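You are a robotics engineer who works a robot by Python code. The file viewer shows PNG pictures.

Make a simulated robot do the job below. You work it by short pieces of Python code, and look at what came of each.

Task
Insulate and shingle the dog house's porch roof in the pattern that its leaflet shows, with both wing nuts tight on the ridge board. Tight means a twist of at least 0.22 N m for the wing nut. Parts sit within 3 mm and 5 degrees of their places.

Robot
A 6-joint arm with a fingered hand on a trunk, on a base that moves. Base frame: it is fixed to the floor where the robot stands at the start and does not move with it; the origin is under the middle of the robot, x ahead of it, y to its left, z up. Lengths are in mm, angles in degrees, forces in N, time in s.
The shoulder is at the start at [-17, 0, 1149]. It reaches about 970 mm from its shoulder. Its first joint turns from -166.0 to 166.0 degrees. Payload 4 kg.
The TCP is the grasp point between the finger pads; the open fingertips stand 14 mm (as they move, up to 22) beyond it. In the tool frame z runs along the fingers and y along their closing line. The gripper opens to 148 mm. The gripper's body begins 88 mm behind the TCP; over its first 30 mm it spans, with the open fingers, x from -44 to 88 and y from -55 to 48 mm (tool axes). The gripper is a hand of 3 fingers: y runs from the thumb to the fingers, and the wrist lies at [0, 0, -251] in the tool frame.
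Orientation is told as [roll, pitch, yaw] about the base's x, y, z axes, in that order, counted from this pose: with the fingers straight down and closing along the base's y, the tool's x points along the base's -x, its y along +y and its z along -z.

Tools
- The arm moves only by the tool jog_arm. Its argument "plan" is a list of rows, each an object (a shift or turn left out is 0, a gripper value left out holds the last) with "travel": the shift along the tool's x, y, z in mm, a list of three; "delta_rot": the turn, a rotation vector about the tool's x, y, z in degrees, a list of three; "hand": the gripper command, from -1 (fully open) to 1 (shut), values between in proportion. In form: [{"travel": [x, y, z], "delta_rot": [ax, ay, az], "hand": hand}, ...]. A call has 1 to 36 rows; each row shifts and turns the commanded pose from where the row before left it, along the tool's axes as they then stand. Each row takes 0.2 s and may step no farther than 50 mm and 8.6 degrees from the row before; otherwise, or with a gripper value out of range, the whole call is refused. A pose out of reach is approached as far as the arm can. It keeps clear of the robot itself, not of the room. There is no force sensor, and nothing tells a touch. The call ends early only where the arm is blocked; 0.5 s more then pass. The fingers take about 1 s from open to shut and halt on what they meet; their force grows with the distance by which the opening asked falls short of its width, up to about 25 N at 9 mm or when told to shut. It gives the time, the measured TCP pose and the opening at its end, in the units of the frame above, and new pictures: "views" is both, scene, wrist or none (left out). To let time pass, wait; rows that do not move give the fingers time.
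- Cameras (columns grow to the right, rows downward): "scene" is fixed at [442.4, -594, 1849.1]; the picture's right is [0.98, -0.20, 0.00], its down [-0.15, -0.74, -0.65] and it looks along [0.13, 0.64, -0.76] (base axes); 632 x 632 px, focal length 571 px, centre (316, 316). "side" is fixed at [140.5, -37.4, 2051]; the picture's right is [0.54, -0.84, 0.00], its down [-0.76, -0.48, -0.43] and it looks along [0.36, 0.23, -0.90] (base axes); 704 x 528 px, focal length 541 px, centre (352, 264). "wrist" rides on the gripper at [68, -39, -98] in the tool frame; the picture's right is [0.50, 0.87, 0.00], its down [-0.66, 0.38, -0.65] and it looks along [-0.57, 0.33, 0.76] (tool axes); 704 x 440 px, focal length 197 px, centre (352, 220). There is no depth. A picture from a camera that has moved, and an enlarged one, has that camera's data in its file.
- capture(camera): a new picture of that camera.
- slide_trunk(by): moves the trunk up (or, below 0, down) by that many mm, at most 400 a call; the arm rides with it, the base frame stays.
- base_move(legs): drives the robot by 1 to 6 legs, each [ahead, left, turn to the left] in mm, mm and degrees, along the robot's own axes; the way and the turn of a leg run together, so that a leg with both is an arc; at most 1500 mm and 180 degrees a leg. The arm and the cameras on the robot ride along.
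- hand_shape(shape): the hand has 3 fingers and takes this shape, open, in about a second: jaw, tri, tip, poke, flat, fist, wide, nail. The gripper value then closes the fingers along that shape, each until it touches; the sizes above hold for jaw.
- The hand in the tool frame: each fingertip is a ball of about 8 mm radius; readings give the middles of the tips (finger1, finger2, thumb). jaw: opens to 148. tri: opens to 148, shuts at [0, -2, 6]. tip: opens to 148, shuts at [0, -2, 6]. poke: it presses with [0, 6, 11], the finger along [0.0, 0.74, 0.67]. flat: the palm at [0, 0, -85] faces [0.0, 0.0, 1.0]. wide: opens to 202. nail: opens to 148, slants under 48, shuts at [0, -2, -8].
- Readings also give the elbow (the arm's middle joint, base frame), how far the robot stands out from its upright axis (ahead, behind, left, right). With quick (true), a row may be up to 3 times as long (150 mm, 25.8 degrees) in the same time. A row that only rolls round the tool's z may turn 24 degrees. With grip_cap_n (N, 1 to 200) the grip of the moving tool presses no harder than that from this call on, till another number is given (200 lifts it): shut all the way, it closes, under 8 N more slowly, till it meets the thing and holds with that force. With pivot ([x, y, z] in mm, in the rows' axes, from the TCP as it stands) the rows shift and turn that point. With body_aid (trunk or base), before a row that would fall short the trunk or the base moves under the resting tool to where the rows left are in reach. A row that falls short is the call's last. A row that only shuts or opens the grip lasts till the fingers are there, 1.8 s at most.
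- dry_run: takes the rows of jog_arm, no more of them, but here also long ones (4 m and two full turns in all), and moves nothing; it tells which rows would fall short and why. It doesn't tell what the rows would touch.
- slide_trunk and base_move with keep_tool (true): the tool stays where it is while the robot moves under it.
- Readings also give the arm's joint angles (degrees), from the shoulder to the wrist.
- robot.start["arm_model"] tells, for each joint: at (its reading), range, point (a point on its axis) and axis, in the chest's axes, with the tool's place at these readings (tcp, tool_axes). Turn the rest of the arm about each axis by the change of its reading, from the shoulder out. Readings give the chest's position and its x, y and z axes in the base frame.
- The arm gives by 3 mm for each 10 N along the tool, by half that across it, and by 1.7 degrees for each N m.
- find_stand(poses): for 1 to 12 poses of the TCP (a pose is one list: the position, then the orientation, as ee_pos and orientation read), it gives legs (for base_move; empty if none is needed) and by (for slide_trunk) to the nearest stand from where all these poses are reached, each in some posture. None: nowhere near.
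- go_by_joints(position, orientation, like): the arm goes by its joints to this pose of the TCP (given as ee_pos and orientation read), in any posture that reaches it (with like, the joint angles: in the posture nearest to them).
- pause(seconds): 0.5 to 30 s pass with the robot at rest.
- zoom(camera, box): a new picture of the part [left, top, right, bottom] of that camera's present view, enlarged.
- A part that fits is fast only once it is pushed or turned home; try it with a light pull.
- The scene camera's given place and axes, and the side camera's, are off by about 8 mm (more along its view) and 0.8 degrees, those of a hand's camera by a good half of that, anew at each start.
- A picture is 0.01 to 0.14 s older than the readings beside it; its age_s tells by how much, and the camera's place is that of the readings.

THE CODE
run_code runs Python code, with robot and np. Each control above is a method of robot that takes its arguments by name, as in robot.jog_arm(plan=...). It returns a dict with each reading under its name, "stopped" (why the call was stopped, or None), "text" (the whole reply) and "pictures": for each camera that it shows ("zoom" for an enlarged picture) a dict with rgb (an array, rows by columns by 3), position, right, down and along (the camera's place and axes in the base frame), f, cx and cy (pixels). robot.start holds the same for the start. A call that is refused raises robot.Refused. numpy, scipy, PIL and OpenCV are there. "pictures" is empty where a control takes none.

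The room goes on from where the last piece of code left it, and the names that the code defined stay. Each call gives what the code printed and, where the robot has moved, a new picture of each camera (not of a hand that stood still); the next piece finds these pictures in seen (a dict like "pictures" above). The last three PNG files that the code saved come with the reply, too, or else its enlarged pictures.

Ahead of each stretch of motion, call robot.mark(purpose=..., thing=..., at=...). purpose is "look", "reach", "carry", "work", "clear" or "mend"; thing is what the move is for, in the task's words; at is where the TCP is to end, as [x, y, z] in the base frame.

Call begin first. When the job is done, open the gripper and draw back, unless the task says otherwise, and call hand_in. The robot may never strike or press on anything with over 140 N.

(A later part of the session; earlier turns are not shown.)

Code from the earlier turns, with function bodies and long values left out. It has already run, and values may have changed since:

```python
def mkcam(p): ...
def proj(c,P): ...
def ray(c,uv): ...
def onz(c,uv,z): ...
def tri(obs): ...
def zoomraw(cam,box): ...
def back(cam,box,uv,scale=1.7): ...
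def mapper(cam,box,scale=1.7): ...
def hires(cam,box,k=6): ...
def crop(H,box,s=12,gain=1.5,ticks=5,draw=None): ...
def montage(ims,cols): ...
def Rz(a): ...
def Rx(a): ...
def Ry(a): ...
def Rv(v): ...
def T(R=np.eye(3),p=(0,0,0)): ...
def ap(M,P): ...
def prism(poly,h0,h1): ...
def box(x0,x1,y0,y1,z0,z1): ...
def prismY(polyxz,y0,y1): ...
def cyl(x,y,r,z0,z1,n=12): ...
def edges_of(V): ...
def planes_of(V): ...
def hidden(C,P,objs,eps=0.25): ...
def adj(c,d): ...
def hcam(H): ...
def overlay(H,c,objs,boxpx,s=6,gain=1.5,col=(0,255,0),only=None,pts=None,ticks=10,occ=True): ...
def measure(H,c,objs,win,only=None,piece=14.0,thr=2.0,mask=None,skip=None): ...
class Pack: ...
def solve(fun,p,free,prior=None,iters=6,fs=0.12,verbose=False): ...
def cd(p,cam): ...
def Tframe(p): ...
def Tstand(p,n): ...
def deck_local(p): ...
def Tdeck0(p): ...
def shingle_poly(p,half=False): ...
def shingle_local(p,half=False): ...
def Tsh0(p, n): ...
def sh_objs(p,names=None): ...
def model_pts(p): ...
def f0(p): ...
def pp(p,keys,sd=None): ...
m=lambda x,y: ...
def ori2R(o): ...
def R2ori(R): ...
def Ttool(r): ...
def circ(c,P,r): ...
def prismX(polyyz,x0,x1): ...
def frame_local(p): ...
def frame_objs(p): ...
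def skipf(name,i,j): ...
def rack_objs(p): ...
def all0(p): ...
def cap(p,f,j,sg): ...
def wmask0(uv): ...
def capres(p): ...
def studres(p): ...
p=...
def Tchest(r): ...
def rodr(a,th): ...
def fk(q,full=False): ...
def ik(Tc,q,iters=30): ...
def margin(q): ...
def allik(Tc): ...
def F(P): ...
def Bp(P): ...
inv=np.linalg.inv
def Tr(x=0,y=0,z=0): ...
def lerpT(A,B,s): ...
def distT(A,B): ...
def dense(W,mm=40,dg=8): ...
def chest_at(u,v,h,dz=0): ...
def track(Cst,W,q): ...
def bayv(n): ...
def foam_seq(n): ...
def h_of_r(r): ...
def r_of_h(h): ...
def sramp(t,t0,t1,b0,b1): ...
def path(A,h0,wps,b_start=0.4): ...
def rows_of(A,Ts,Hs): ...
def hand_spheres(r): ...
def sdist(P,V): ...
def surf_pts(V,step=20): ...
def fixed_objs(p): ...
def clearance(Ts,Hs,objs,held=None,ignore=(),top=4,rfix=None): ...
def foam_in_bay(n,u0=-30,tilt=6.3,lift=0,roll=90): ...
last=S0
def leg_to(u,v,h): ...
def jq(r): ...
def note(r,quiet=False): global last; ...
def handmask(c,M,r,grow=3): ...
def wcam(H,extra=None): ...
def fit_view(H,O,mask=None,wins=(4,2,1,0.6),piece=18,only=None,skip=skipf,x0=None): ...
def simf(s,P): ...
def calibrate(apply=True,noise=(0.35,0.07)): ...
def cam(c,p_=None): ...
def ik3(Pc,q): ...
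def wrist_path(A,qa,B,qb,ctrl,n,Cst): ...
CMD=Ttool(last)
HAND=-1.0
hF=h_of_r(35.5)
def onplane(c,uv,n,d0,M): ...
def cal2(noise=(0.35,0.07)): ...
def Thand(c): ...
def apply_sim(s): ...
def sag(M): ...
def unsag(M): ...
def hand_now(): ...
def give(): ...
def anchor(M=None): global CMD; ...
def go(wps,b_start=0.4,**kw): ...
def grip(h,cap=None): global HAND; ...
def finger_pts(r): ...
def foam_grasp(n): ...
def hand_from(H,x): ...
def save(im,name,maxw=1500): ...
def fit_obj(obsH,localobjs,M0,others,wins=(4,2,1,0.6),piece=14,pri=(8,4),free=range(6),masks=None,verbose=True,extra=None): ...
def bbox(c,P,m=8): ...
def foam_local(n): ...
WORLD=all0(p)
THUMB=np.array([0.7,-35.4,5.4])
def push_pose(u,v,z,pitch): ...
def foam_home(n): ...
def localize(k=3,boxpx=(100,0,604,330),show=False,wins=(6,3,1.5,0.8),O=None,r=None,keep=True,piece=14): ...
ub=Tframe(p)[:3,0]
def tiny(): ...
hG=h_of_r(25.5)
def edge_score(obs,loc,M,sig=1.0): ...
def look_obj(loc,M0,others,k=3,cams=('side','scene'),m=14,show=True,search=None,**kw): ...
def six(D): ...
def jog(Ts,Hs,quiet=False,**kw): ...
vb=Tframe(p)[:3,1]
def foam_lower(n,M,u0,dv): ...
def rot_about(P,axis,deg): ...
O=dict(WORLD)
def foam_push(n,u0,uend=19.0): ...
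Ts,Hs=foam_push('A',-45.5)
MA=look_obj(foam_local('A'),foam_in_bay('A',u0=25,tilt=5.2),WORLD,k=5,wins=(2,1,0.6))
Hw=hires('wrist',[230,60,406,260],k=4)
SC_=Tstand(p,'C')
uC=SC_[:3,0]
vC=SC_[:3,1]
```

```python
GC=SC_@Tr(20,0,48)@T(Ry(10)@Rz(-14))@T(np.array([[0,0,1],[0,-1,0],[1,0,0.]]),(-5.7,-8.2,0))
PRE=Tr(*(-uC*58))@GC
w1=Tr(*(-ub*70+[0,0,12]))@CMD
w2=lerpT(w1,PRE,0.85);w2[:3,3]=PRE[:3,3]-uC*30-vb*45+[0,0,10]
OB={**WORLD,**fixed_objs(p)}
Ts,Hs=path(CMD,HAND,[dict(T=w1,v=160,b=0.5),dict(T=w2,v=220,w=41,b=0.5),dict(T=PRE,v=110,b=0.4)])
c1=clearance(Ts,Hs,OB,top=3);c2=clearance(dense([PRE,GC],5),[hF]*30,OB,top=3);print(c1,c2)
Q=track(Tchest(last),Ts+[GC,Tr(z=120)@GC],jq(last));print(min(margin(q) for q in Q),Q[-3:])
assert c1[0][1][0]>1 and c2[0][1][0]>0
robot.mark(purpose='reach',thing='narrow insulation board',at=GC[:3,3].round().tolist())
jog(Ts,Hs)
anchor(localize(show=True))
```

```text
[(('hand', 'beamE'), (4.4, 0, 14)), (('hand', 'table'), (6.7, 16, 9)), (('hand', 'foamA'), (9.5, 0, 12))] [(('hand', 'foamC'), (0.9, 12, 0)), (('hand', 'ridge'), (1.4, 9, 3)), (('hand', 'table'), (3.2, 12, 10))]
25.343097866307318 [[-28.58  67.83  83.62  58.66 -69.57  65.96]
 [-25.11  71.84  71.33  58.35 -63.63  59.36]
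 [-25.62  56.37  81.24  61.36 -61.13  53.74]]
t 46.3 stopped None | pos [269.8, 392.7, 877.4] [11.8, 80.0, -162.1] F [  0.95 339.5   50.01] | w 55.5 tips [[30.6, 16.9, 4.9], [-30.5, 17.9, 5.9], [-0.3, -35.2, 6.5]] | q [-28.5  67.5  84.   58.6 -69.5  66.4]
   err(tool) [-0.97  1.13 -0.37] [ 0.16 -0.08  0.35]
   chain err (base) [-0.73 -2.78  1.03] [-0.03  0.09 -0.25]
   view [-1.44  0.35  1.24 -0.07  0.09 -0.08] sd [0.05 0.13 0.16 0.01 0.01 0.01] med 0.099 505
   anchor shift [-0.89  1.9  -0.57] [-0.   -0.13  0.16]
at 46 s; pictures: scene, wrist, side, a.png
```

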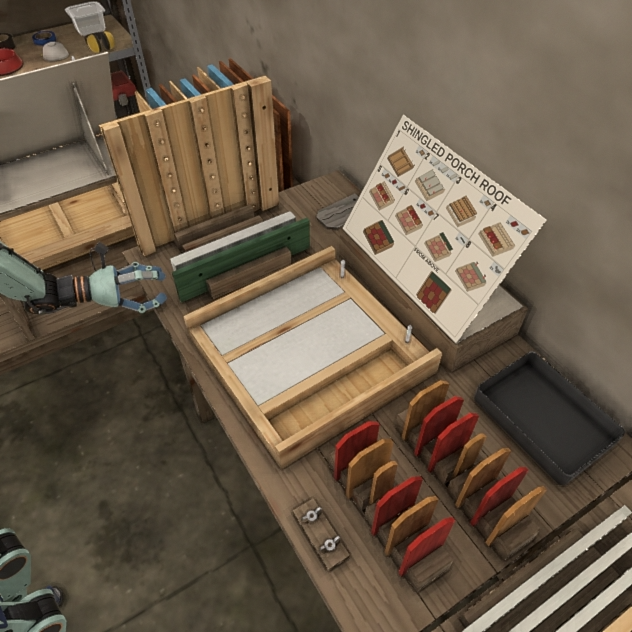

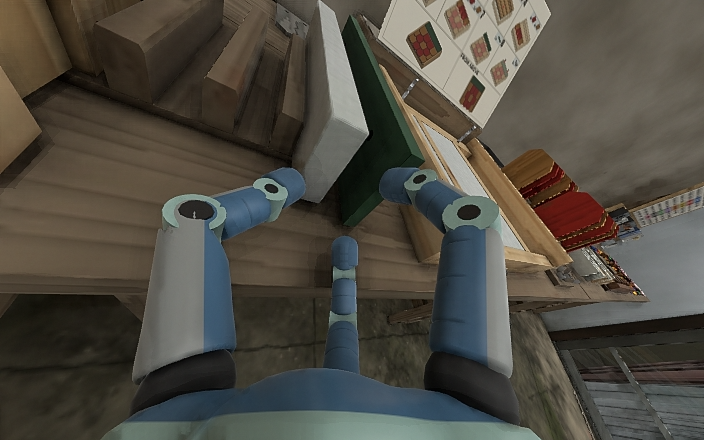

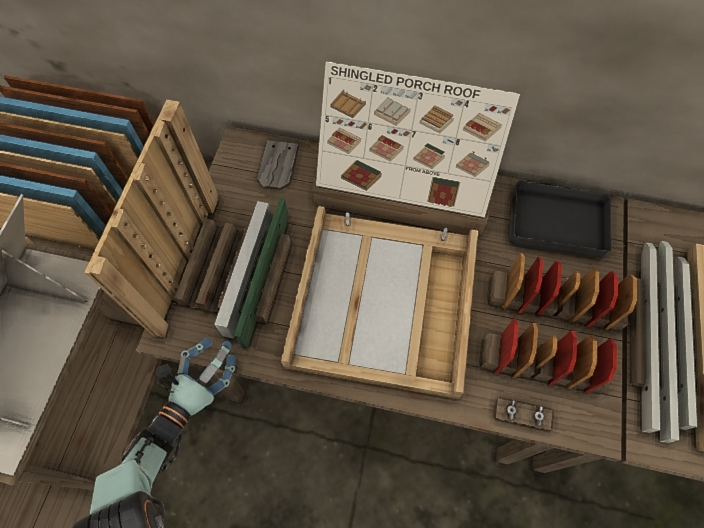

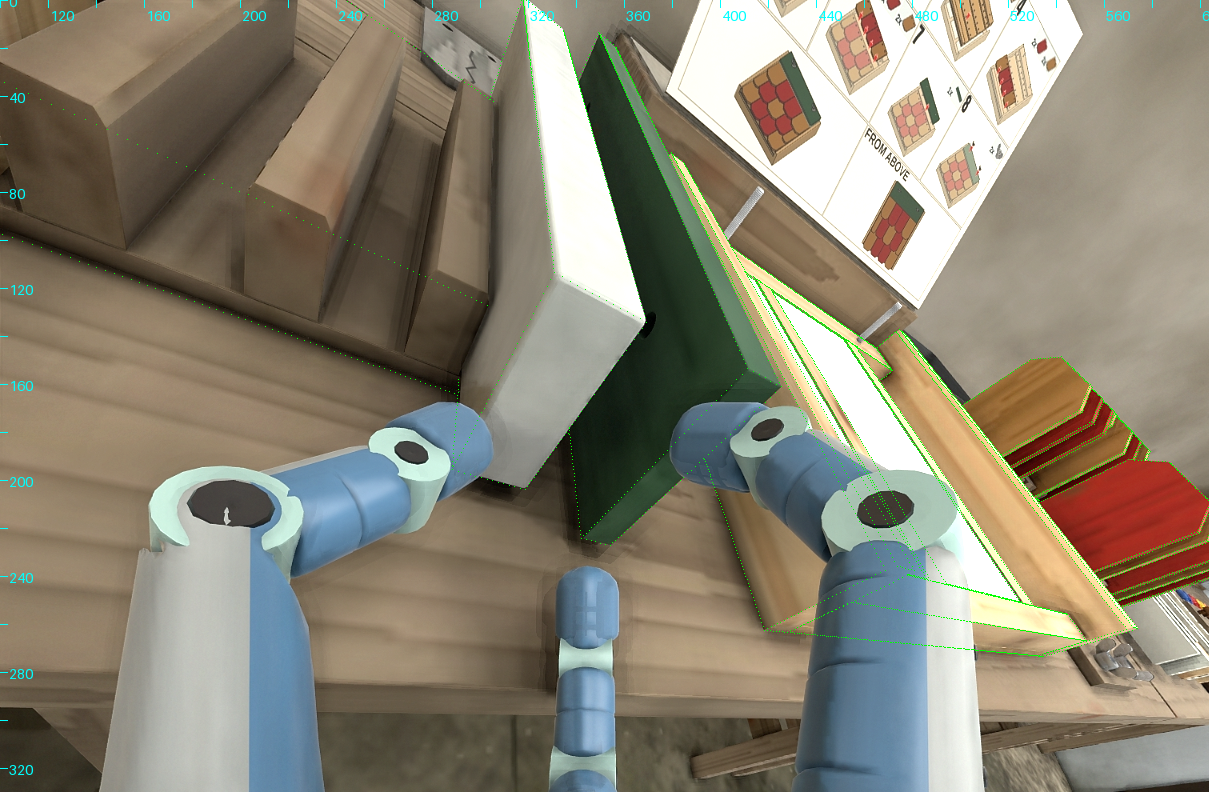

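```python
ok=go([dict(T=Tr(*(-uC*40))@GC,v=70,b=0.3),dict(T=GC,v=55,b=0.3)])
grip(hG,10)
GBC=inv(CMD)@SC_;WORLD.pop('foamC')
tp=last['fingertips'];assert tp[2][1]<-27
robot.mark(purpose='carry',thing='narrow insulation board',at=(foam_in_bay('C',u0=-45)@inv(GBC))[:3,3].round().tolist())
C0=CMD.copy();pin=ap(C0,[0,-8,4])
up=Tr(*(vC*14+[0,0,125]))@rot_about(pin,[0,0,1],5)@rot_about(pin,vC,-3)@C0
go([dict(T=Tr(z=44)@C0,v=100,b=0.2),dict(T=up,v=150,b=0.4)])
MC=look_obj(foam_local('C'),CMD@GBC,WORLD,search=14,m=22)
print(six(inv(CMD@GBC)@MC))
for t_ in last['fingertips']: print('tip in board',ap(inv(MC)@hand_now(),t_))
```

```text
t 48.2 stopped None | pos [325.3, 414.2, 878.1] [12.4, 80.0, -161.5] F [ 60.45 338.19  50.71] | w 55.5 tips [[30.6, 16.9, 4.9], [-30.5, 17.9, 5.9], [-0.3, -35.2, 6.5]] | q [-25.1  71.7  71.1  58.5 -63.3  59.2]
   err(tool) [-0.01 -0.41  0.65] [ 0.15 -0.06  0.25]
   chain err (base) [-0.09 -3.45  0.82] [ 0.01  0.2  -0.27]
t 49.1 stopped None | pos [325.2, 414.0, 878.1] [12.3, 80.0, -161.6] F [ 60.28 338.04  50.71] | w 42.2 tips [[24.1, 13.9, 4.9], [-23.4, 14.0, 6.2], [0.1, -31.8, 5.8]] | q [-25.1  71.6  71.2  58.4 -63.3  59.3]
t 51.0 stopped None | pos [322.9, 427.2, 1002.8] [15.5, 83.0, -153.2] F [ 63.19 351.12 175.41] | w 37.8 tips [[16.9, 12.9, 3.5], [-16.8, 12.8, 4.1], [-0.3, -26.5, 5.4]] | q [-25.2  56.2  83.1  53.2 -61.6  58.7]
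   err(tool) [ 0.16 -0.15  2.26] [ 0.32  0.06 -0.22]
   chain err (base) [ 1.84 -2.76  0.8 ] [-0.42  0.03 -0.04]
   fit [-0.41  0.01 -2.93  1.6   0.66  1.12] sd [1.39 1.19 2.03 0.46 0.56 0.24] med 0.227 [44, 26]
[-1.24 -2.5  -2.6   4.07  1.82 14.88]
tip in board [ 11.76 -17.01  69.87]
tip in board [  7.36 -18.36  36.48]
tip in board [29.63 15.9  48.68]
at 51 s; pictures: scene, wrist, side, a.png
```

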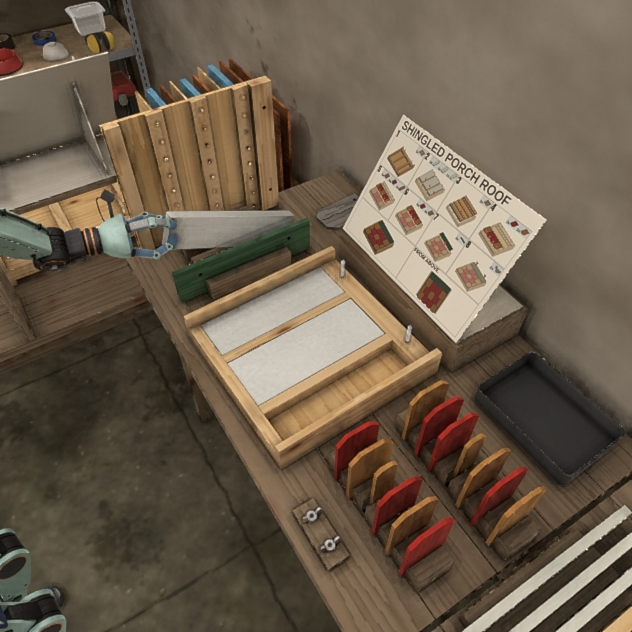

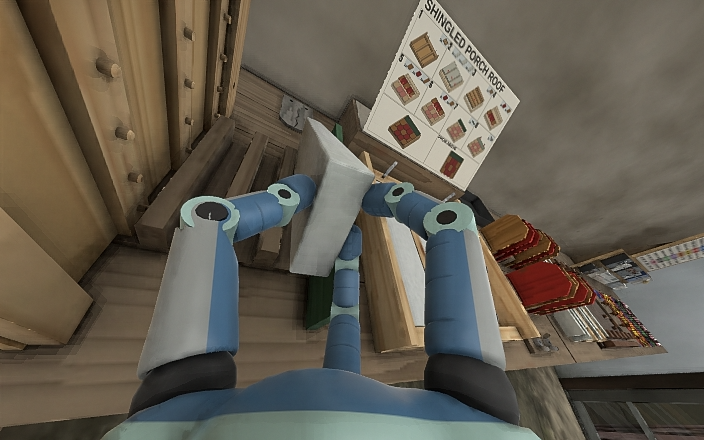

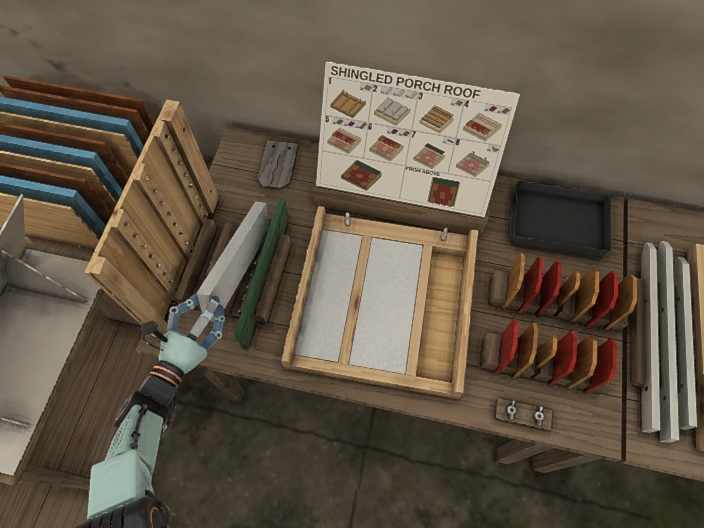

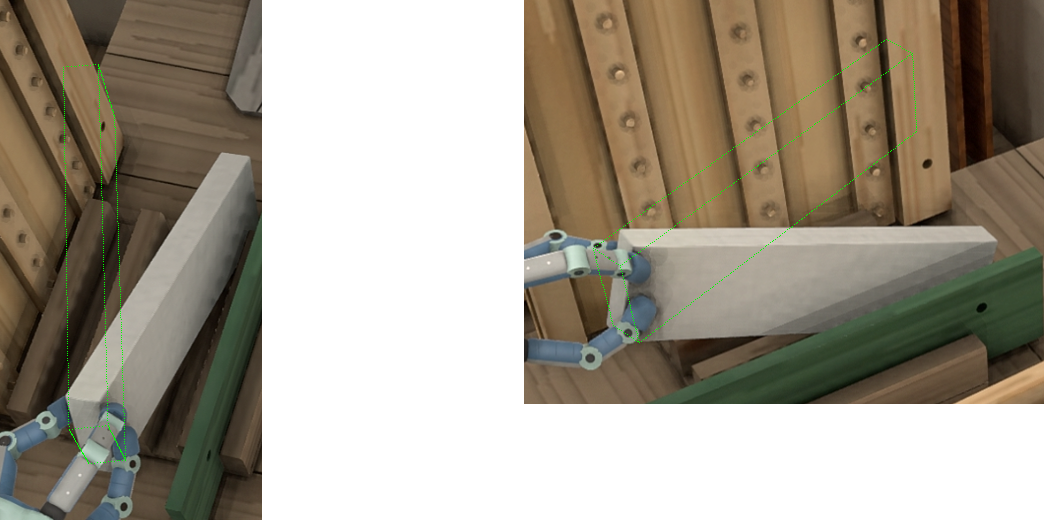

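```python
pin=ap(CMD,[0,-8,4])
M0=T(SC_[:3,:3]@Rz(-2.5)@Ry(23),(0,0,0));M0[:3,3]=pin-M0[:3,:3]@[18,0,48]
MC=look_obj(foam_local('C'),M0,WORLD,search=6,m=14,wins=(3,2,1.2,0.7))
print(six(inv(SC_)@MC));print(ap(inv(SC_)@MC,foam_local('C')['foamC']).round(1))
print('tool in board',six(inv(MC)@CMD@inv(T(np.array([[0,0,1],[0,-1,0],[1,0,0.]])))))
for t_ in last['fingertips']: print('tip in board',ap(inv(MC)@hand_now(),t_))
Hw=hires('wrist',[120,80,400,300],k=4);save(overlay(Hw,wcam(Hw),{**WORLD,'c':ap(MC,foam_local('C')['foamC'])},[120,80,400,300],s=4,gain=1.5,only=['c','ridge','_rk']),'b.png')
```

```text
fit [ 0.55 -5.44 -4.37 -5.63 -0.46  0.24] sd [0.96 0.2  0.23 0.08 0.07 0.06] med 0.048 [62, 58]
[-17.68  10.24 131.28  -5.15  21.65  -1.14]
[[-17.7  -4.2 132.6]
 [286.1 -16.   12.5]
 [286.2  12.9   9.8]
 [-17.6  24.7 130. ]
 [ 12.6   2.7 208.5]
 [316.4  -9.1  88.4]
 [316.5  19.8  85.7]
 [ 12.6  31.6 205.9]]
tool in board [ 13.09  -7.11  50.66   5.6  -14.3   -7.61]
tip in board [ 12.22 -22.07  66.62]
tip in board [ 21.32 -19.54  34.27]
tip in board [22.94 17.86 54.68]
at 51 s; pictures: a.png, b.png
```

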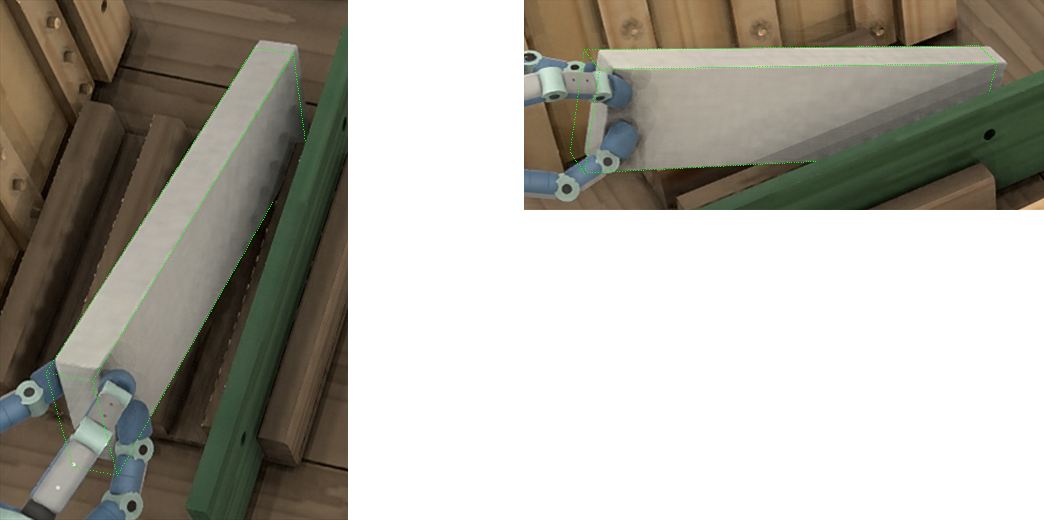

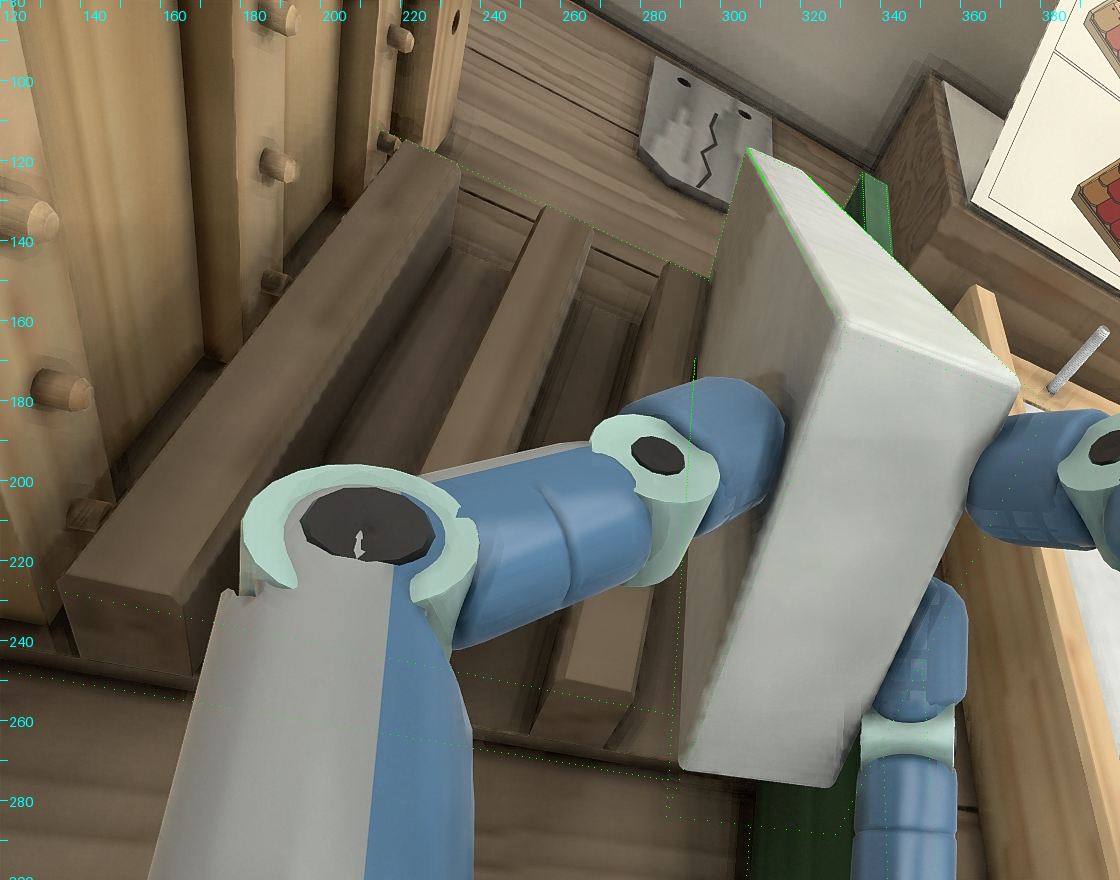

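```python
anchor()
robot.mark(purpose='mend',thing='narrow insulation board',at=CMD[:3,3].round().tolist())
MC=MC@Tr(x=6.5)
GB=inv(CMD)@MC;pin=ap(CMD,[0,-7,4]);print(ap(inv(SC_),pin))
dy=ap(inv(SC_),pin)[1]
m1=Tr(*(-vC*dy))@rot_about(pin,[0,0,1],2.5)@CMD
pin1=ap(m1,[0,-7,4])
m2=rot_about(pin1,vC,-24)@m1
go([dict(T=m1,v=30,w=8,b=0.3),dict(T=m2,w=18,b=0.5)])
M0=T(SC_[:3,:3]@Ry(1),(0,0,0));M0[:3,3]=pin1-M0[:3,:3]@[14,0,52]
MC=look_obj(foam_local('C'),M0,WORLD,search=10,m=22,wins=(3,2,1.2,0.7))
print(six(inv(SC_)@MC))
for t_ in last['fingertips']: print('tip in board',ap(inv(MC)@hand_now(),t_))
```

```text
anchor shift [-0.    0.06  1.92] [ 0.3   0.06 -0.26]
[ 20.01  12.89 173.07]
t 53.9 stopped None | pos [326.5, 416.6, 1002.8] [-176.4, 72.8, 17.1] F [ 62.48 339.95 175.41] | w 36.3 tips [[19.9, 10.3, 5.2], [-18.1, 14.5, 3.5], [-0.4, -26.4, 5.2]] | q [-22.5  68.9  76.5  37.2 -85.7  71.3]
   err(tool) [ 2.18 -2.06 -0.45] [-0.09  0.05  0.33]
   chain err (base) [-0.   -1.33  2.75] [-0.12  0.05 -0.04]
   fit [ 4.6   2.1  -5.   -0.1  -0.24  0.22] sd [0.7  0.65 1.38 0.27 0.41 0.19] med 0.172 [56, 31]
[  9.63   7.1  116.66   3.1    1.54  -9.27]
tip in board [  3.07 -17.75  79.64]
tip in board [ 13.94 -22.69  43.28]
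tip in board [ 7.81 18.53 59.15]
at 54 s; pictures: scene, wrist, side, a.png
```

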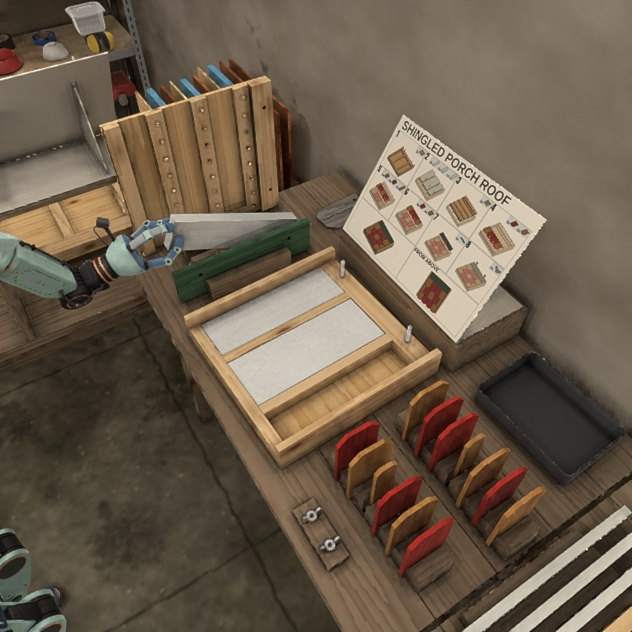

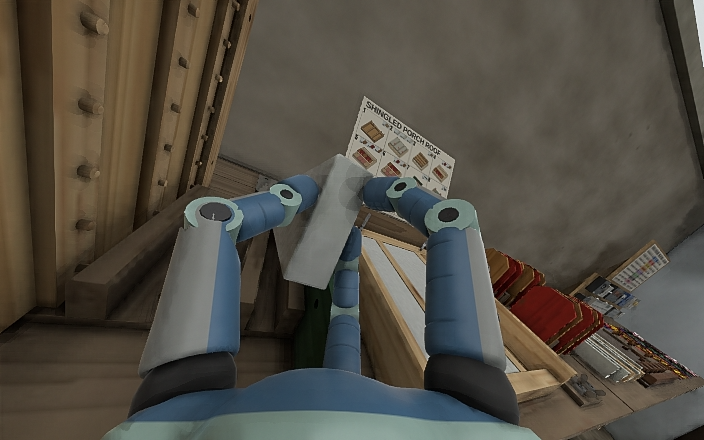

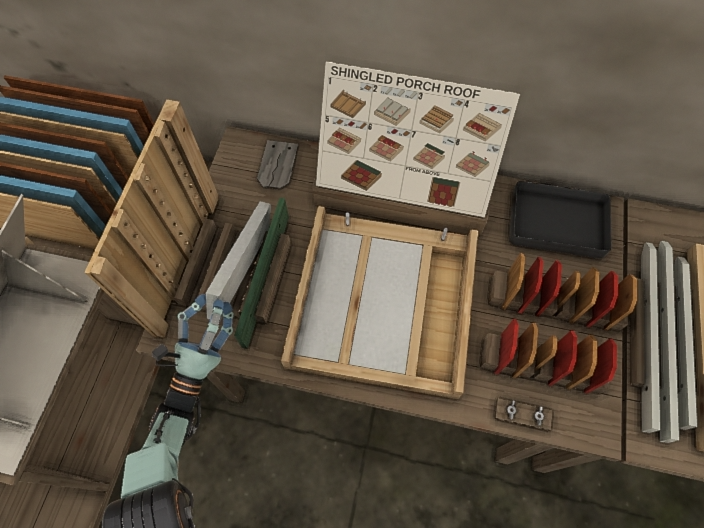

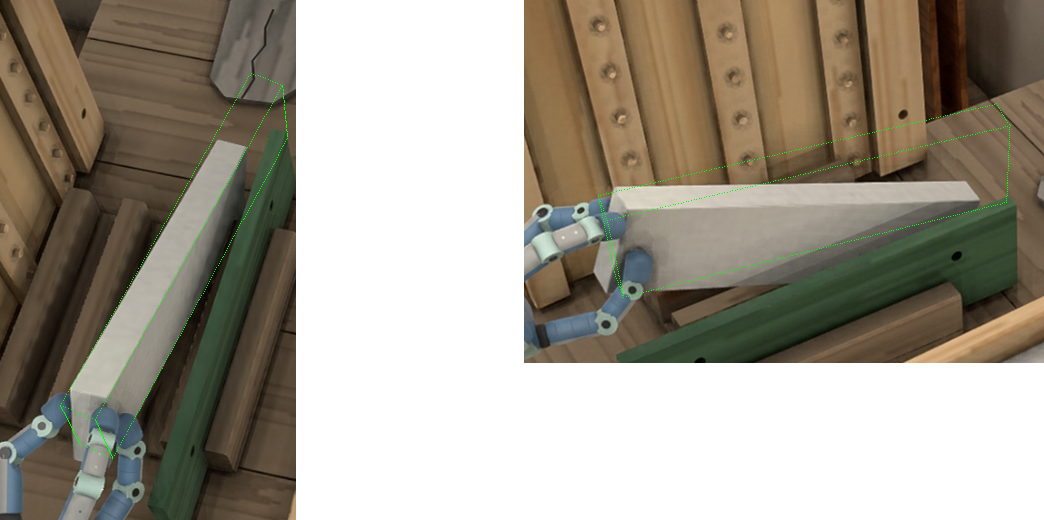

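```python
M0=SC_@Tr(-10,0,128)@T(Ry(21.5))
MC=look_obj(foam_local('C'),M0,WORLD,k=5,m=8,wins=(3,2,1.2,0.7))
print(six(inv(SC_)@MC));print(ap(inv(SC_)@MC,foam_local('C')['foamC']).round(1))
Mh=localize(O={**{k:v for k,v in WORLD.items()},'_c':ap(MC,foam_local('C')['foamC'])},r=24,keep=False)
for t_ in last['fingertips']: print('tip in board',ap(inv(MC)@Mh,t_))
print('hand in slot frame',six(inv(SC_)@Mh@inv(T(np.array([[0,0,1],[0,-1,0],[1,0,0.]])))))
Ha=hires('scene',[150,195,310,290],k=5);save(crop(Ha,[150,195,310,290],s=8),'b.png')
```

```text
fit [ 3.84  3.88  2.9   4.4   0.76 -0.61] sd [0.18 0.15 0.18 0.07 0.05 0.04] med 0.037 [70, 62]
[ -5.36   3.88 129.29   4.24  22.25  -1.43]
[[ -5.9 -10.6 128.3]
 [296.6 -13.9   4.3]
 [297.7  15.1   6.3]
 [ -4.8  18.3 130.3]
 [ 25.  -16.9 204. ]
 [327.6 -20.2  80. ]
 [328.7   8.8  82. ]
 [ 26.1  12.  206. ]]
   view [-0.23 -0.82  0.34 -0.14  0.09  0.09] sd [0.32 0.64 0.2  0.06 0.02 0.03] med 0.130 316
tip in board [ -8.74 -14.02  69.1 ]
tip in board [ 13.69 -20.7   38.81]
tip in board [ 7.41 21.14 52.91]
hand in slot frame [ 14.19  -4.8  175.08   0.12 -17.12  -6.72]
at 54 s; pictures: a.png, b.png
```

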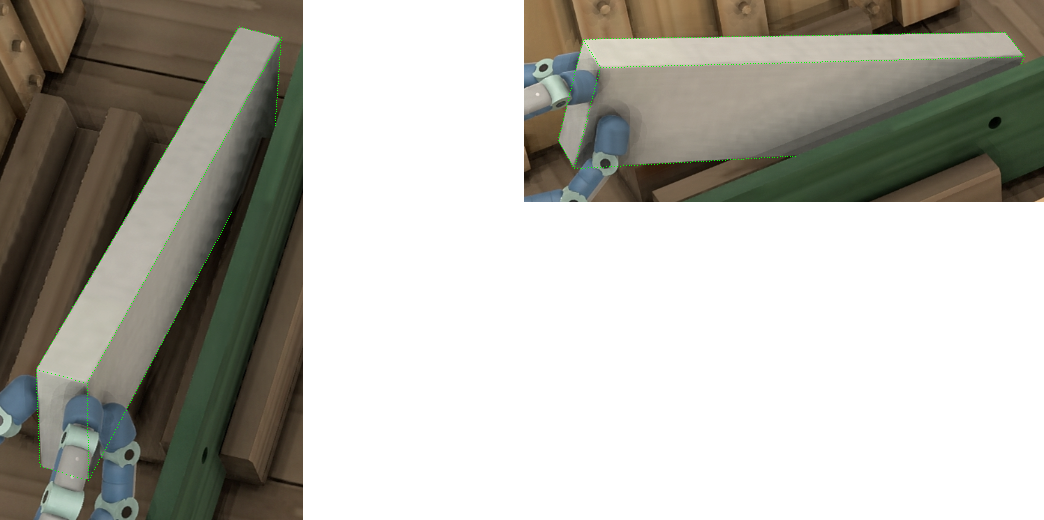

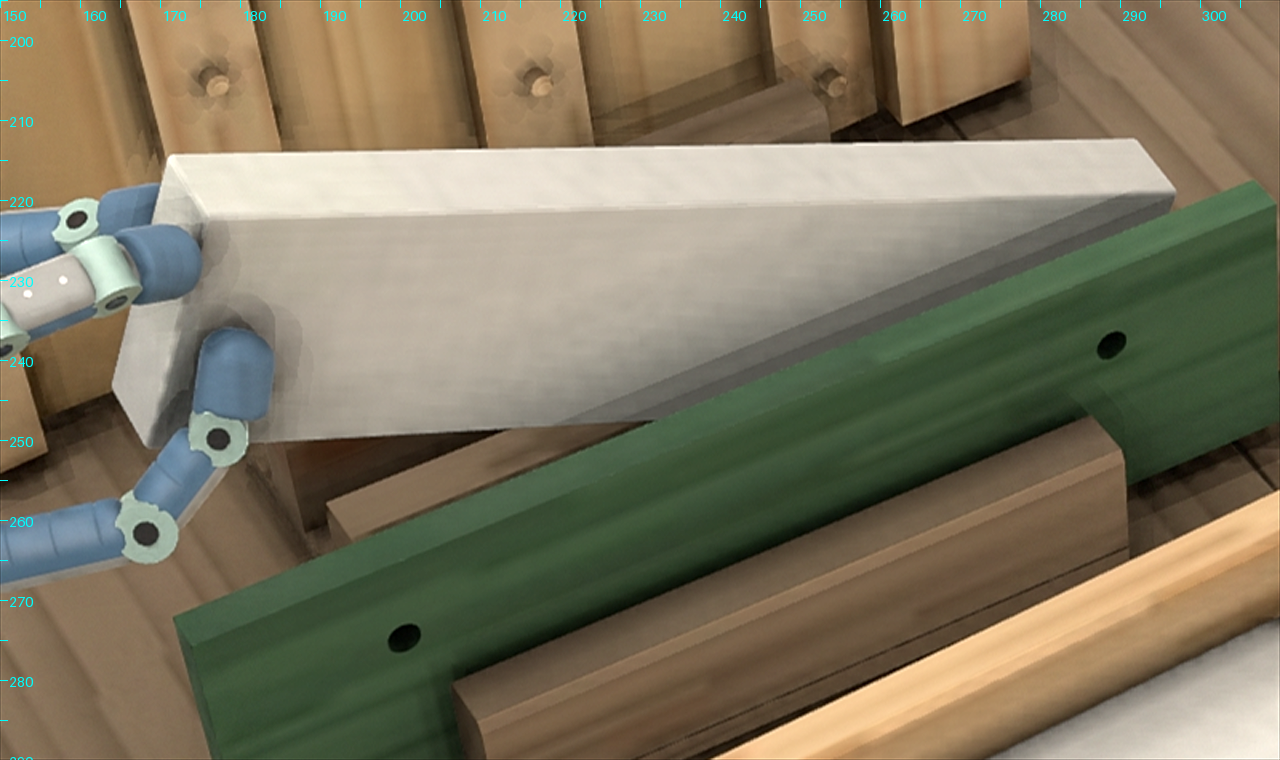

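```python
anchor(Mh)
piv=ap(SC_,[297,0,5]);pinb=ap(MC,[10.5,0,46])
def swing(a,b):
    Rr=rot_about(piv,vC,-a);return rot_about(ap(Rr,pinb),vC,b)@Rr@CMD
OB={**WORLD,**fixed_objs(p)}
for a,b in ((15,5),(16,7),(17,10),(18,12)):
    M=swing(a,b);Q=track(Tchest(last),dense([CMD,M]),jq(last))
    print(a,b,ap(inv(SC_),M[:3,3]),clearance([M],[hF],OB,top=3),Q[-1].round())
```

```text
anchor shift [ 3.53 -1.62 -0.42] [-0.38 -0.04  0.29]
15 5 [-19.72  -4.8   96.86] [(('hand', 'ridge'), (-1.7, 0, 9)), (('hand', 'table'), (9.2, 0, 18)), (('hand', '_rk'), (43.8, 0, 6))] [-23.  85.  64.  35. -98.  74.]
16 7 [-21.07  -4.8   91.63] [(('hand', 'ridge'), (0.3, 0, 9)), (('hand', 'table'), (7.7, 0, 23)), (('hand', '_rk'), (45.7, 0, 6))] [-23.  85.  64.  35. -98.  74.]
17 10 [-22.21  -4.8   86.51] [(('hand', 'ridge'), (0.5, 0, 8)), (('hand', 'table'), (7.7, 0, 23)), (('hand', '_rk'), (47.8, 0, 6))] [-23.  84.  66.  36. -97.  75.]
18 12 [-23.36  -4.8   81.22] [(('hand', 'ridge'), (0.5, 0, 8)), (('hand', 'table'), (9.6, 0, 11)), (('hand', '_rk'), (49.4, 0, 6))] [-24.  84.  66.  37. -96.  75.]
at 54 s; pictures: none, as the robot has not moved
```

```python
def swing2(s):
    M=swing(16.5*s,8*s);return rot_about(ap(M,[0,-6,5]),[0,0,1],-3*s)@M
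Wp=[dict(T=swing2(s),v=60,b=0.3) for s in (0.33,0.66,1.0)]
Ts,Hs=path(CMD,HAND,Wp);print(clearance(Ts,Hs,OB,top=2),clearance(Ts[-1:],[hF],OB,top=2))
jog(Ts,Hs)
MC=look_obj(foam_local('C'),rot_about(piv,vC,-16.5)@MC,WORLD,search=4,m=10,wins=(3,2,1.2,0.7))
print(six(inv(SC_)@MC));print(ap(inv(SC_)@MC,foam_local('C')['foamC']).round(1))
for t_ in last['fingertips']: print('tip in board',ap(inv(MC)@hand_now(),t_))
```

```text
[(('hand', 'ridge'), (-2.0, 2, 10)), (('hand', 'table'), (5.8, 9, 23))] [(('hand', 'ridge'), (0.7, 0, 8)), (('hand', 'table'), (5.8, 0, 23))]
t 56.3 stopped None | pos [292.9, 403.9, 915.5] [-175.9, 64.3, 14.5] F [ 26.57 341.03  88.11] | w 35.0 tips [[20.9, 11.9, 6.2], [-20.2, 14.0, 5.2], [-0.4, -26.4, 5.2]] | q [-24.   86.1  61.9  38.4 -97.1  71.8]
   err(tool) [-2.63  0.27 -0.66] [ 0.31  0.11 -0.18]
   chain err (base) [ 0.02 -1.89  1.49] [-0.36 -0.02 -0.13]
   fit [ 1.46 -2.28 -0.87 -1.24  0.51  0.49] sd [0.17 0.24 0.24 0.15 0.07 0.04] med 0.039 [58, 50]
[-25.95   1.51  36.94   3.01   5.27  -0.25]
[[-26.  -13.   36.2]
 [299.5 -13.6   6.1]
 [299.7  15.4   7.6]
 [-25.9  16.   37.7]
 [-18.5 -17.3 117.7]
 [307.1 -17.9  87.7]
 [307.3  11.1  89.2]
 [-18.3  11.7 119.3]]
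tip in board [ -7.88 -14.08  72.52]
tip in board [ 11.94 -19.58  36.86]
tip in board [ 8.09 22.05 53.49]
at 56 s; pictures: scene, wrist, side, a.png
```

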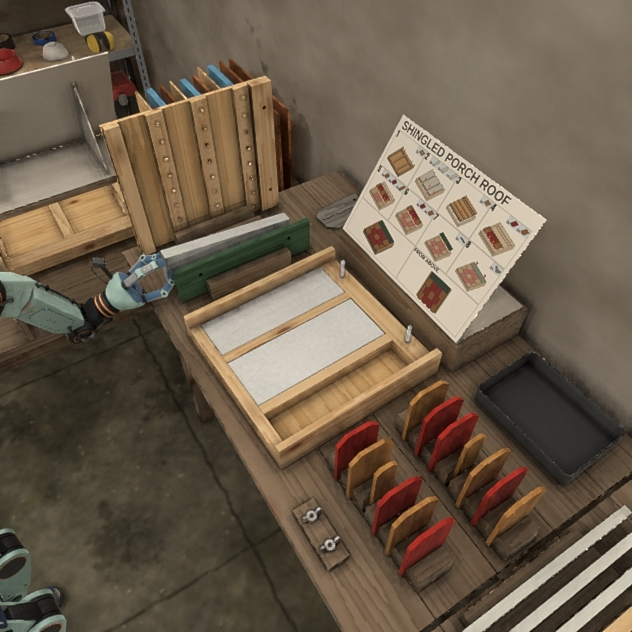

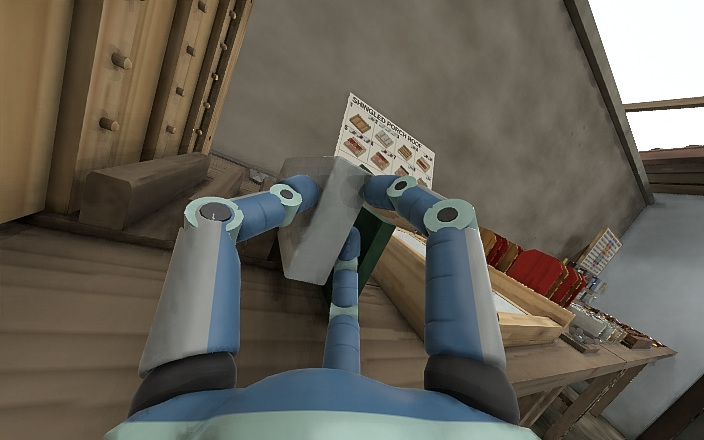

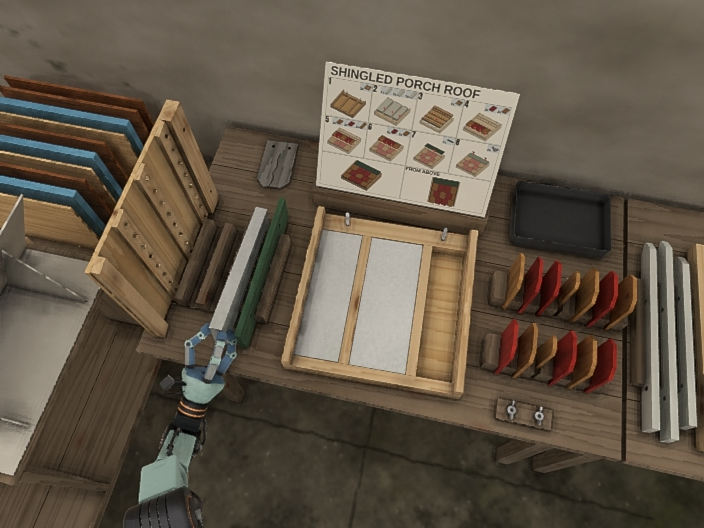

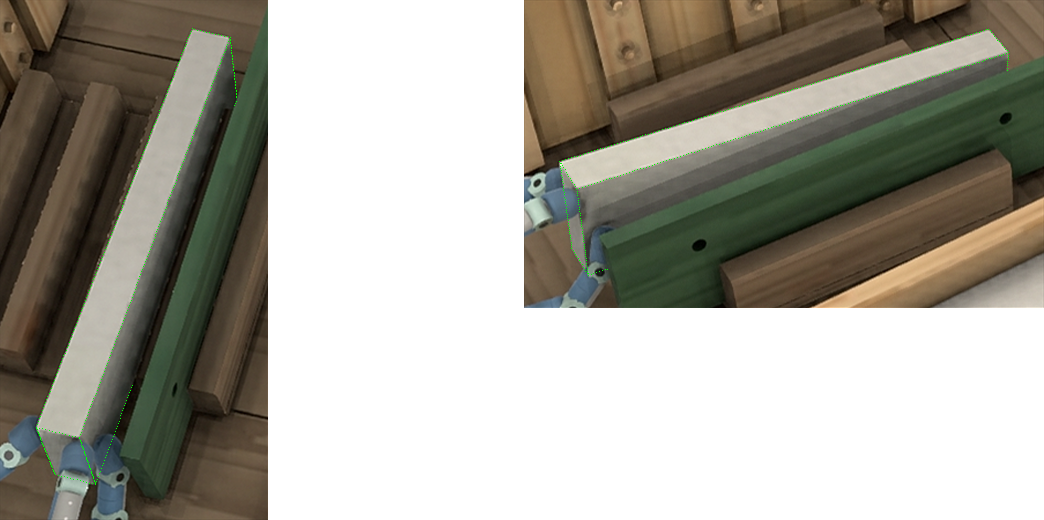

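```python
def gC(Mb,depth=16,yaw=4,pit=8,z0=47): return Mb@Tr(depth,0,z0)@T(Ry(pit)@Rz(-yaw))@T(np.array([[0,0,1],[0,-1,0],[1,0,0.]]),(-5.7,-8.4,0))
Mb=SC_@Tr(x=-27)
PRE=Tr(*(-uC*32))@gC(Mb)
w1=Tr(*(-uC*26))@CMD
OB={**WORLD,**fixed_objs(p),'foamC':ap(Mb,foam_local('C')['foamC'])}
Ts,Hs=path(CMD,HAND,[dict(h=hF,t=0.6,b=0.1),dict(T=lerpT(w1,Tr(z=35)@PRE,0.35),v=60,w=25,b=0.3),dict(T=PRE,v=60,w=30,b=0.4)],0.1)
print(len(Ts),clearance(Ts[3:],Hs[3:],OB,top=3),clearance([gC(Mb)],[hF],OB,top=3))
jog(Ts,Hs)
MC=look_obj(foam_local('C'),Mb,WORLD,m=10,wins=(3,2,1.2,0.7))
print(six(inv(SC_)@MC))
anchor(localize(O={**WORLD,'_c':ap(MC,foam_local('C')['foamC'])}))
```

```text
11 [(('hand', 'foamC'), (0.0, 0, 6)), (('hand', 'ridge'), (0.5, 0, 8)), (('hand', 'table'), (3.3, 7, 9))] [(('hand', 'ridge'), (-2.0, 0, 2)), (('hand', 'table'), (-0.8, 0, 10)), (('hand', 'foamC'), (2.0, 0, 0))]
t 59.6 stopped None | pos [267.1, 390.1, 874.4] [5.2, 82.0, -158.7] F [ -2.54 338.12  47.01] | w 55.1 tips [[30.7, 17.4, 5.4], [-31.4, 18.2, 6.2], [-0.4, -36.6, 6.2]] | q [-25.4  66.4  91.7  42.6 -71.5  76.2]
   err(tool) [-2.43  1.09 -0.03] [ 0.12  0.01 -0.18]
   chain err (base) [-0.78 -2.9   1.85] [-0.25  0.09 -0.19]
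   fit [-0.71 -0.1   0.64 -0.04  0.01  0.02] sd [0.13 0.25 0.2  0.16 0.06 0.04] med 0.020 [62, 61]
[-27.71  -0.1    0.64  -0.04   0.01   0.02]
   view [-0.58  0.79  0.13  0.02  0.07 -0.05] sd [0.07 0.17 0.19 0.02 0.01 0.01] med 0.081 356
   anchor shift [-2.34  1.19 -1.17] [ 0.14  0.11 -0.24]
at 60 s; pictures: scene, wrist, side, a.png
```

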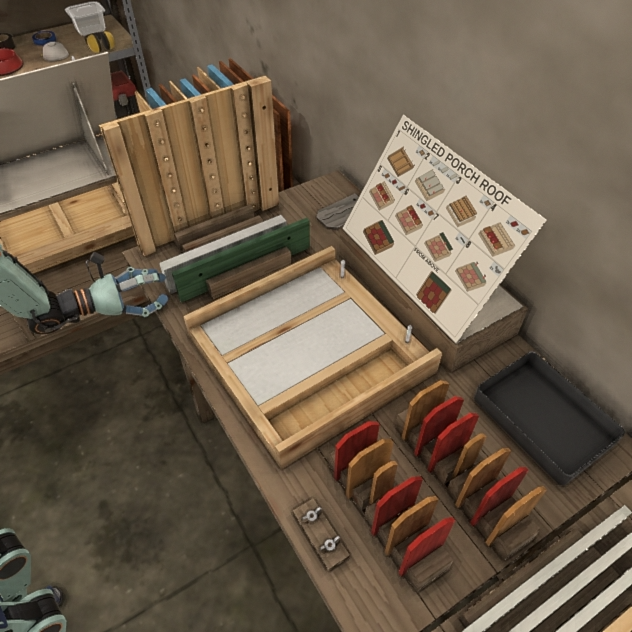

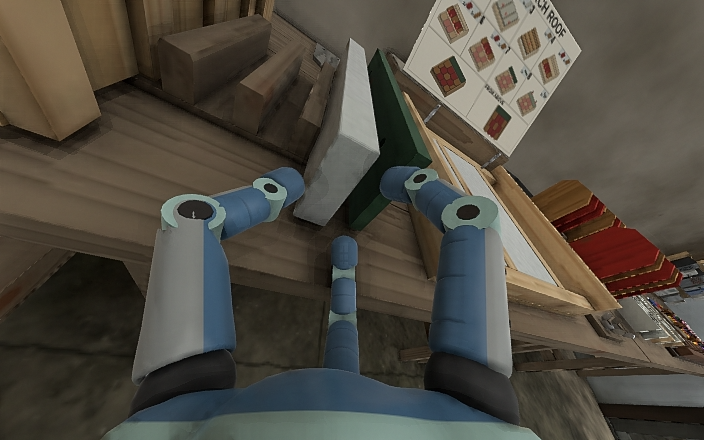

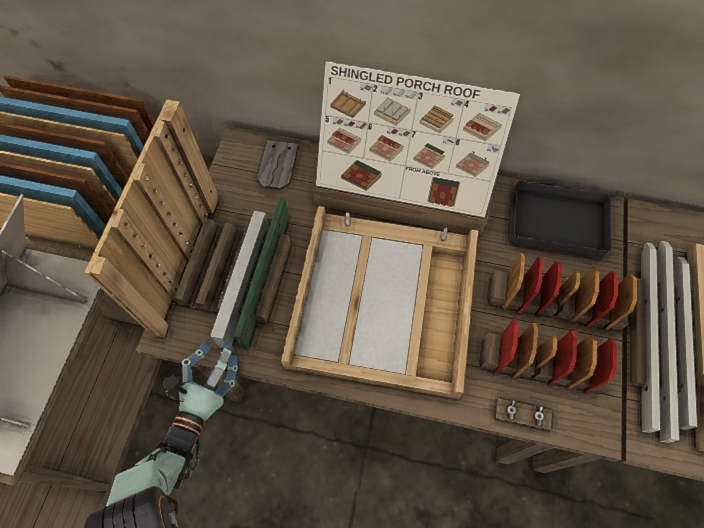

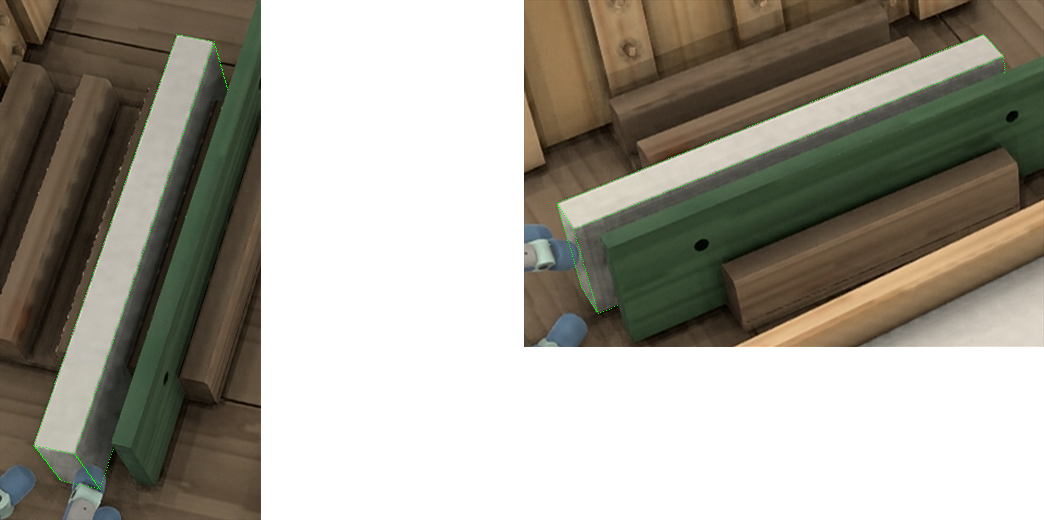

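```python
GC=MC@Tr(15,0,48)@T(Ry(11)@Rz(-5))@T(np.array([[0,0,1],[0,-1,0],[1,0,0.]]),(-5.7,-7.4,0))
print(clearance(dense([CMD,GC],5),[hF]*30,{**WORLD,**fixed_objs(p),'foamC':ap(MC,foam_local('C')['foamC'])},top=3))
robot.mark(purpose='reach',thing='narrow insulation board',at=GC[:3,3].round().tolist())
go([dict(T=Tr(*(-uC*20))@GC,v=50,b=0.3),dict(T=GC,v=45,b=0.3)])
grip(hG,12)
GBC=inv(CMD)@MC
tp=last['fingertips'];assert tp[2][1]<-26
robot.mark(purpose='carry',thing='narrow insulation board',at=(foam_in_bay('C',u0=-40)@inv(GBC))[:3,3].round().tolist())
C0=CMD.copy();pin=ap(C0,[0,-8,4])
go([dict(T=Tr(z=30)@rot_about(pin,vC,-4)@C0,v=70,b=0.3),dict(T=Tr(z=120)@rot_about(pin,vC,-4)@C0,v=140,b=0.4)])
MC=look_obj(foam_local('C'),CMD@GBC,WORLD,search=12,m=22)
print(six(inv(CMD@GBC)@MC))
for t_ in last['fingertips']: print('tip in board',ap(inv(MC)@hand_now(),t_))
```

```text
[(('hand', 'ridge'), (-1.4, 7, 2)), (('hand', 'table'), (0.1, 3, 10)), (('hand', 'foamC'), (0.9, 7, 6))]
t 61.2 stopped None | pos [296.7, 404.2, 878.9] [5.5, 79.0, -159.4] F [ 30.2  339.86  51.51] | w 55.1 tips [[30.7, 17.4, 5.4], [-31.4, 18.2, 6.2], [-0.4, -36.6, 6.2]] | q [-24.1  66.2  85.8  45.1 -64.   71.1]
   err(tool) [ 0.48 -1.17  1.81] [ 0.1   0.02 -0.08]
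   chain err (base) [-0.29 -1.75  2.16] [-0.32 -0.04 -0.04]
t 62.5 stopped None | pos [296.6, 404.3, 879.0] [5.3, 79.1, -159.4] F [ 30.15 339.99  51.61] | w 37.2 tips [[16.1, 13.8, 2.8], [-17.0, 15.1, 3.2], [0.5, -25.6, 5.5]] | q [-24.   66.1  85.9  44.8 -64.   71.2]
Traceback (most recent call last):
  File "code59", line 8, in <module>
    tp=last['fingertips'];assert tp[2][1]<-26
                                 ^^^^^^^^^^^^
AssertionError
at 63 s; pictures: scene, wrist, side
```

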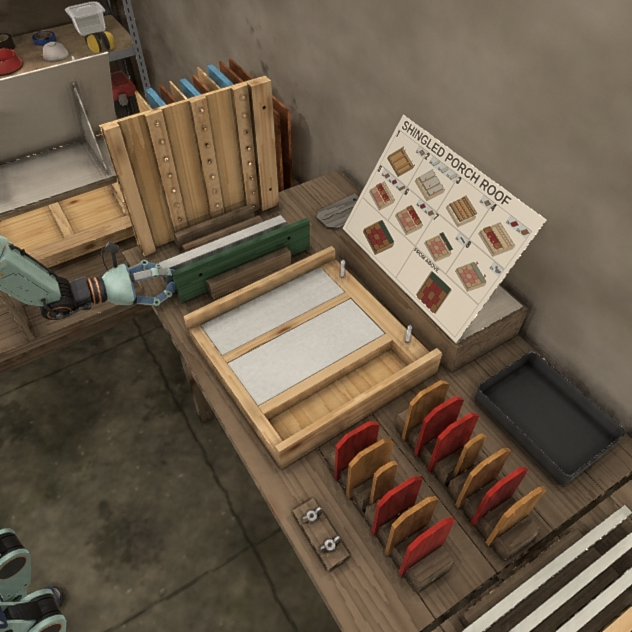

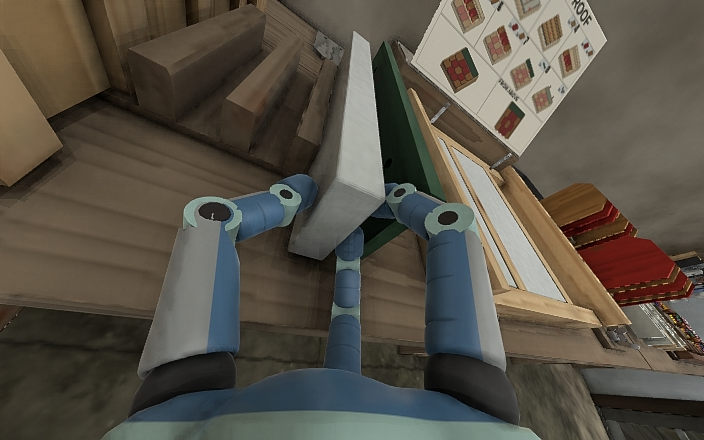

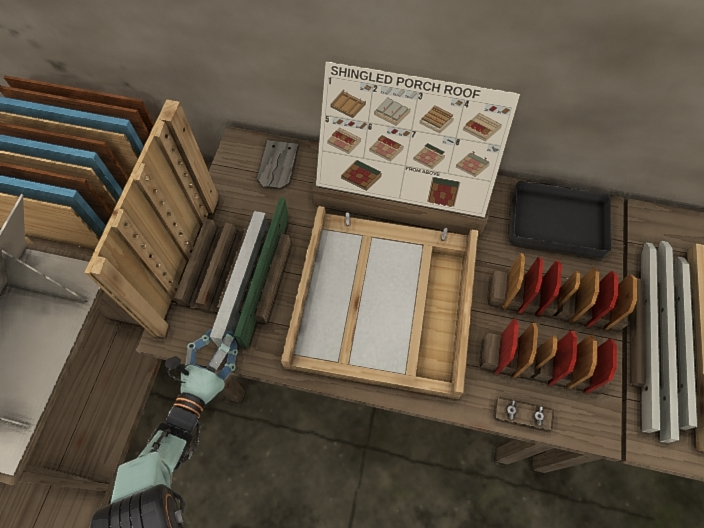

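```python
MC2=look_obj(foam_local('C'),MC,WORLD,k=5,m=8,wins=(2,1.2,0.7),show=False)
print(six(inv(SC_)@MC2));print(ap(inv(SC_)@MC2,foam_local('C')['foamC']).round(1))
for t_ in last['fingertips']: print('tip in board',ap(inv(MC2)@hand_now(),t_))
```

```text
fit [-1.03  0.18 -0.28 -0.71 -0.08 -0.33] sd [0.17 0.39 0.29 0.24 0.08 0.05] med 0.019 [51, 48]
[-28.74   0.08   0.36  -0.74  -0.07  -0.31]
[[-28.8 -14.4   0.5]
 [298.2 -16.2   0.9]
 [298.3  12.8   0.6]
 [-28.7  14.6   0.2]
 [-28.9 -13.4  82.6]
 [298.1 -15.1  82.9]
 [298.2  13.9  82.6]
 [-28.8  15.7  82.2]]
tip in board [ 14.59 -20.32  65.09]
tip in board [  8.49 -21.31  32.54]
tip in board [17.23 18.92 49.08]
at 63 s; pictures: a.png
```

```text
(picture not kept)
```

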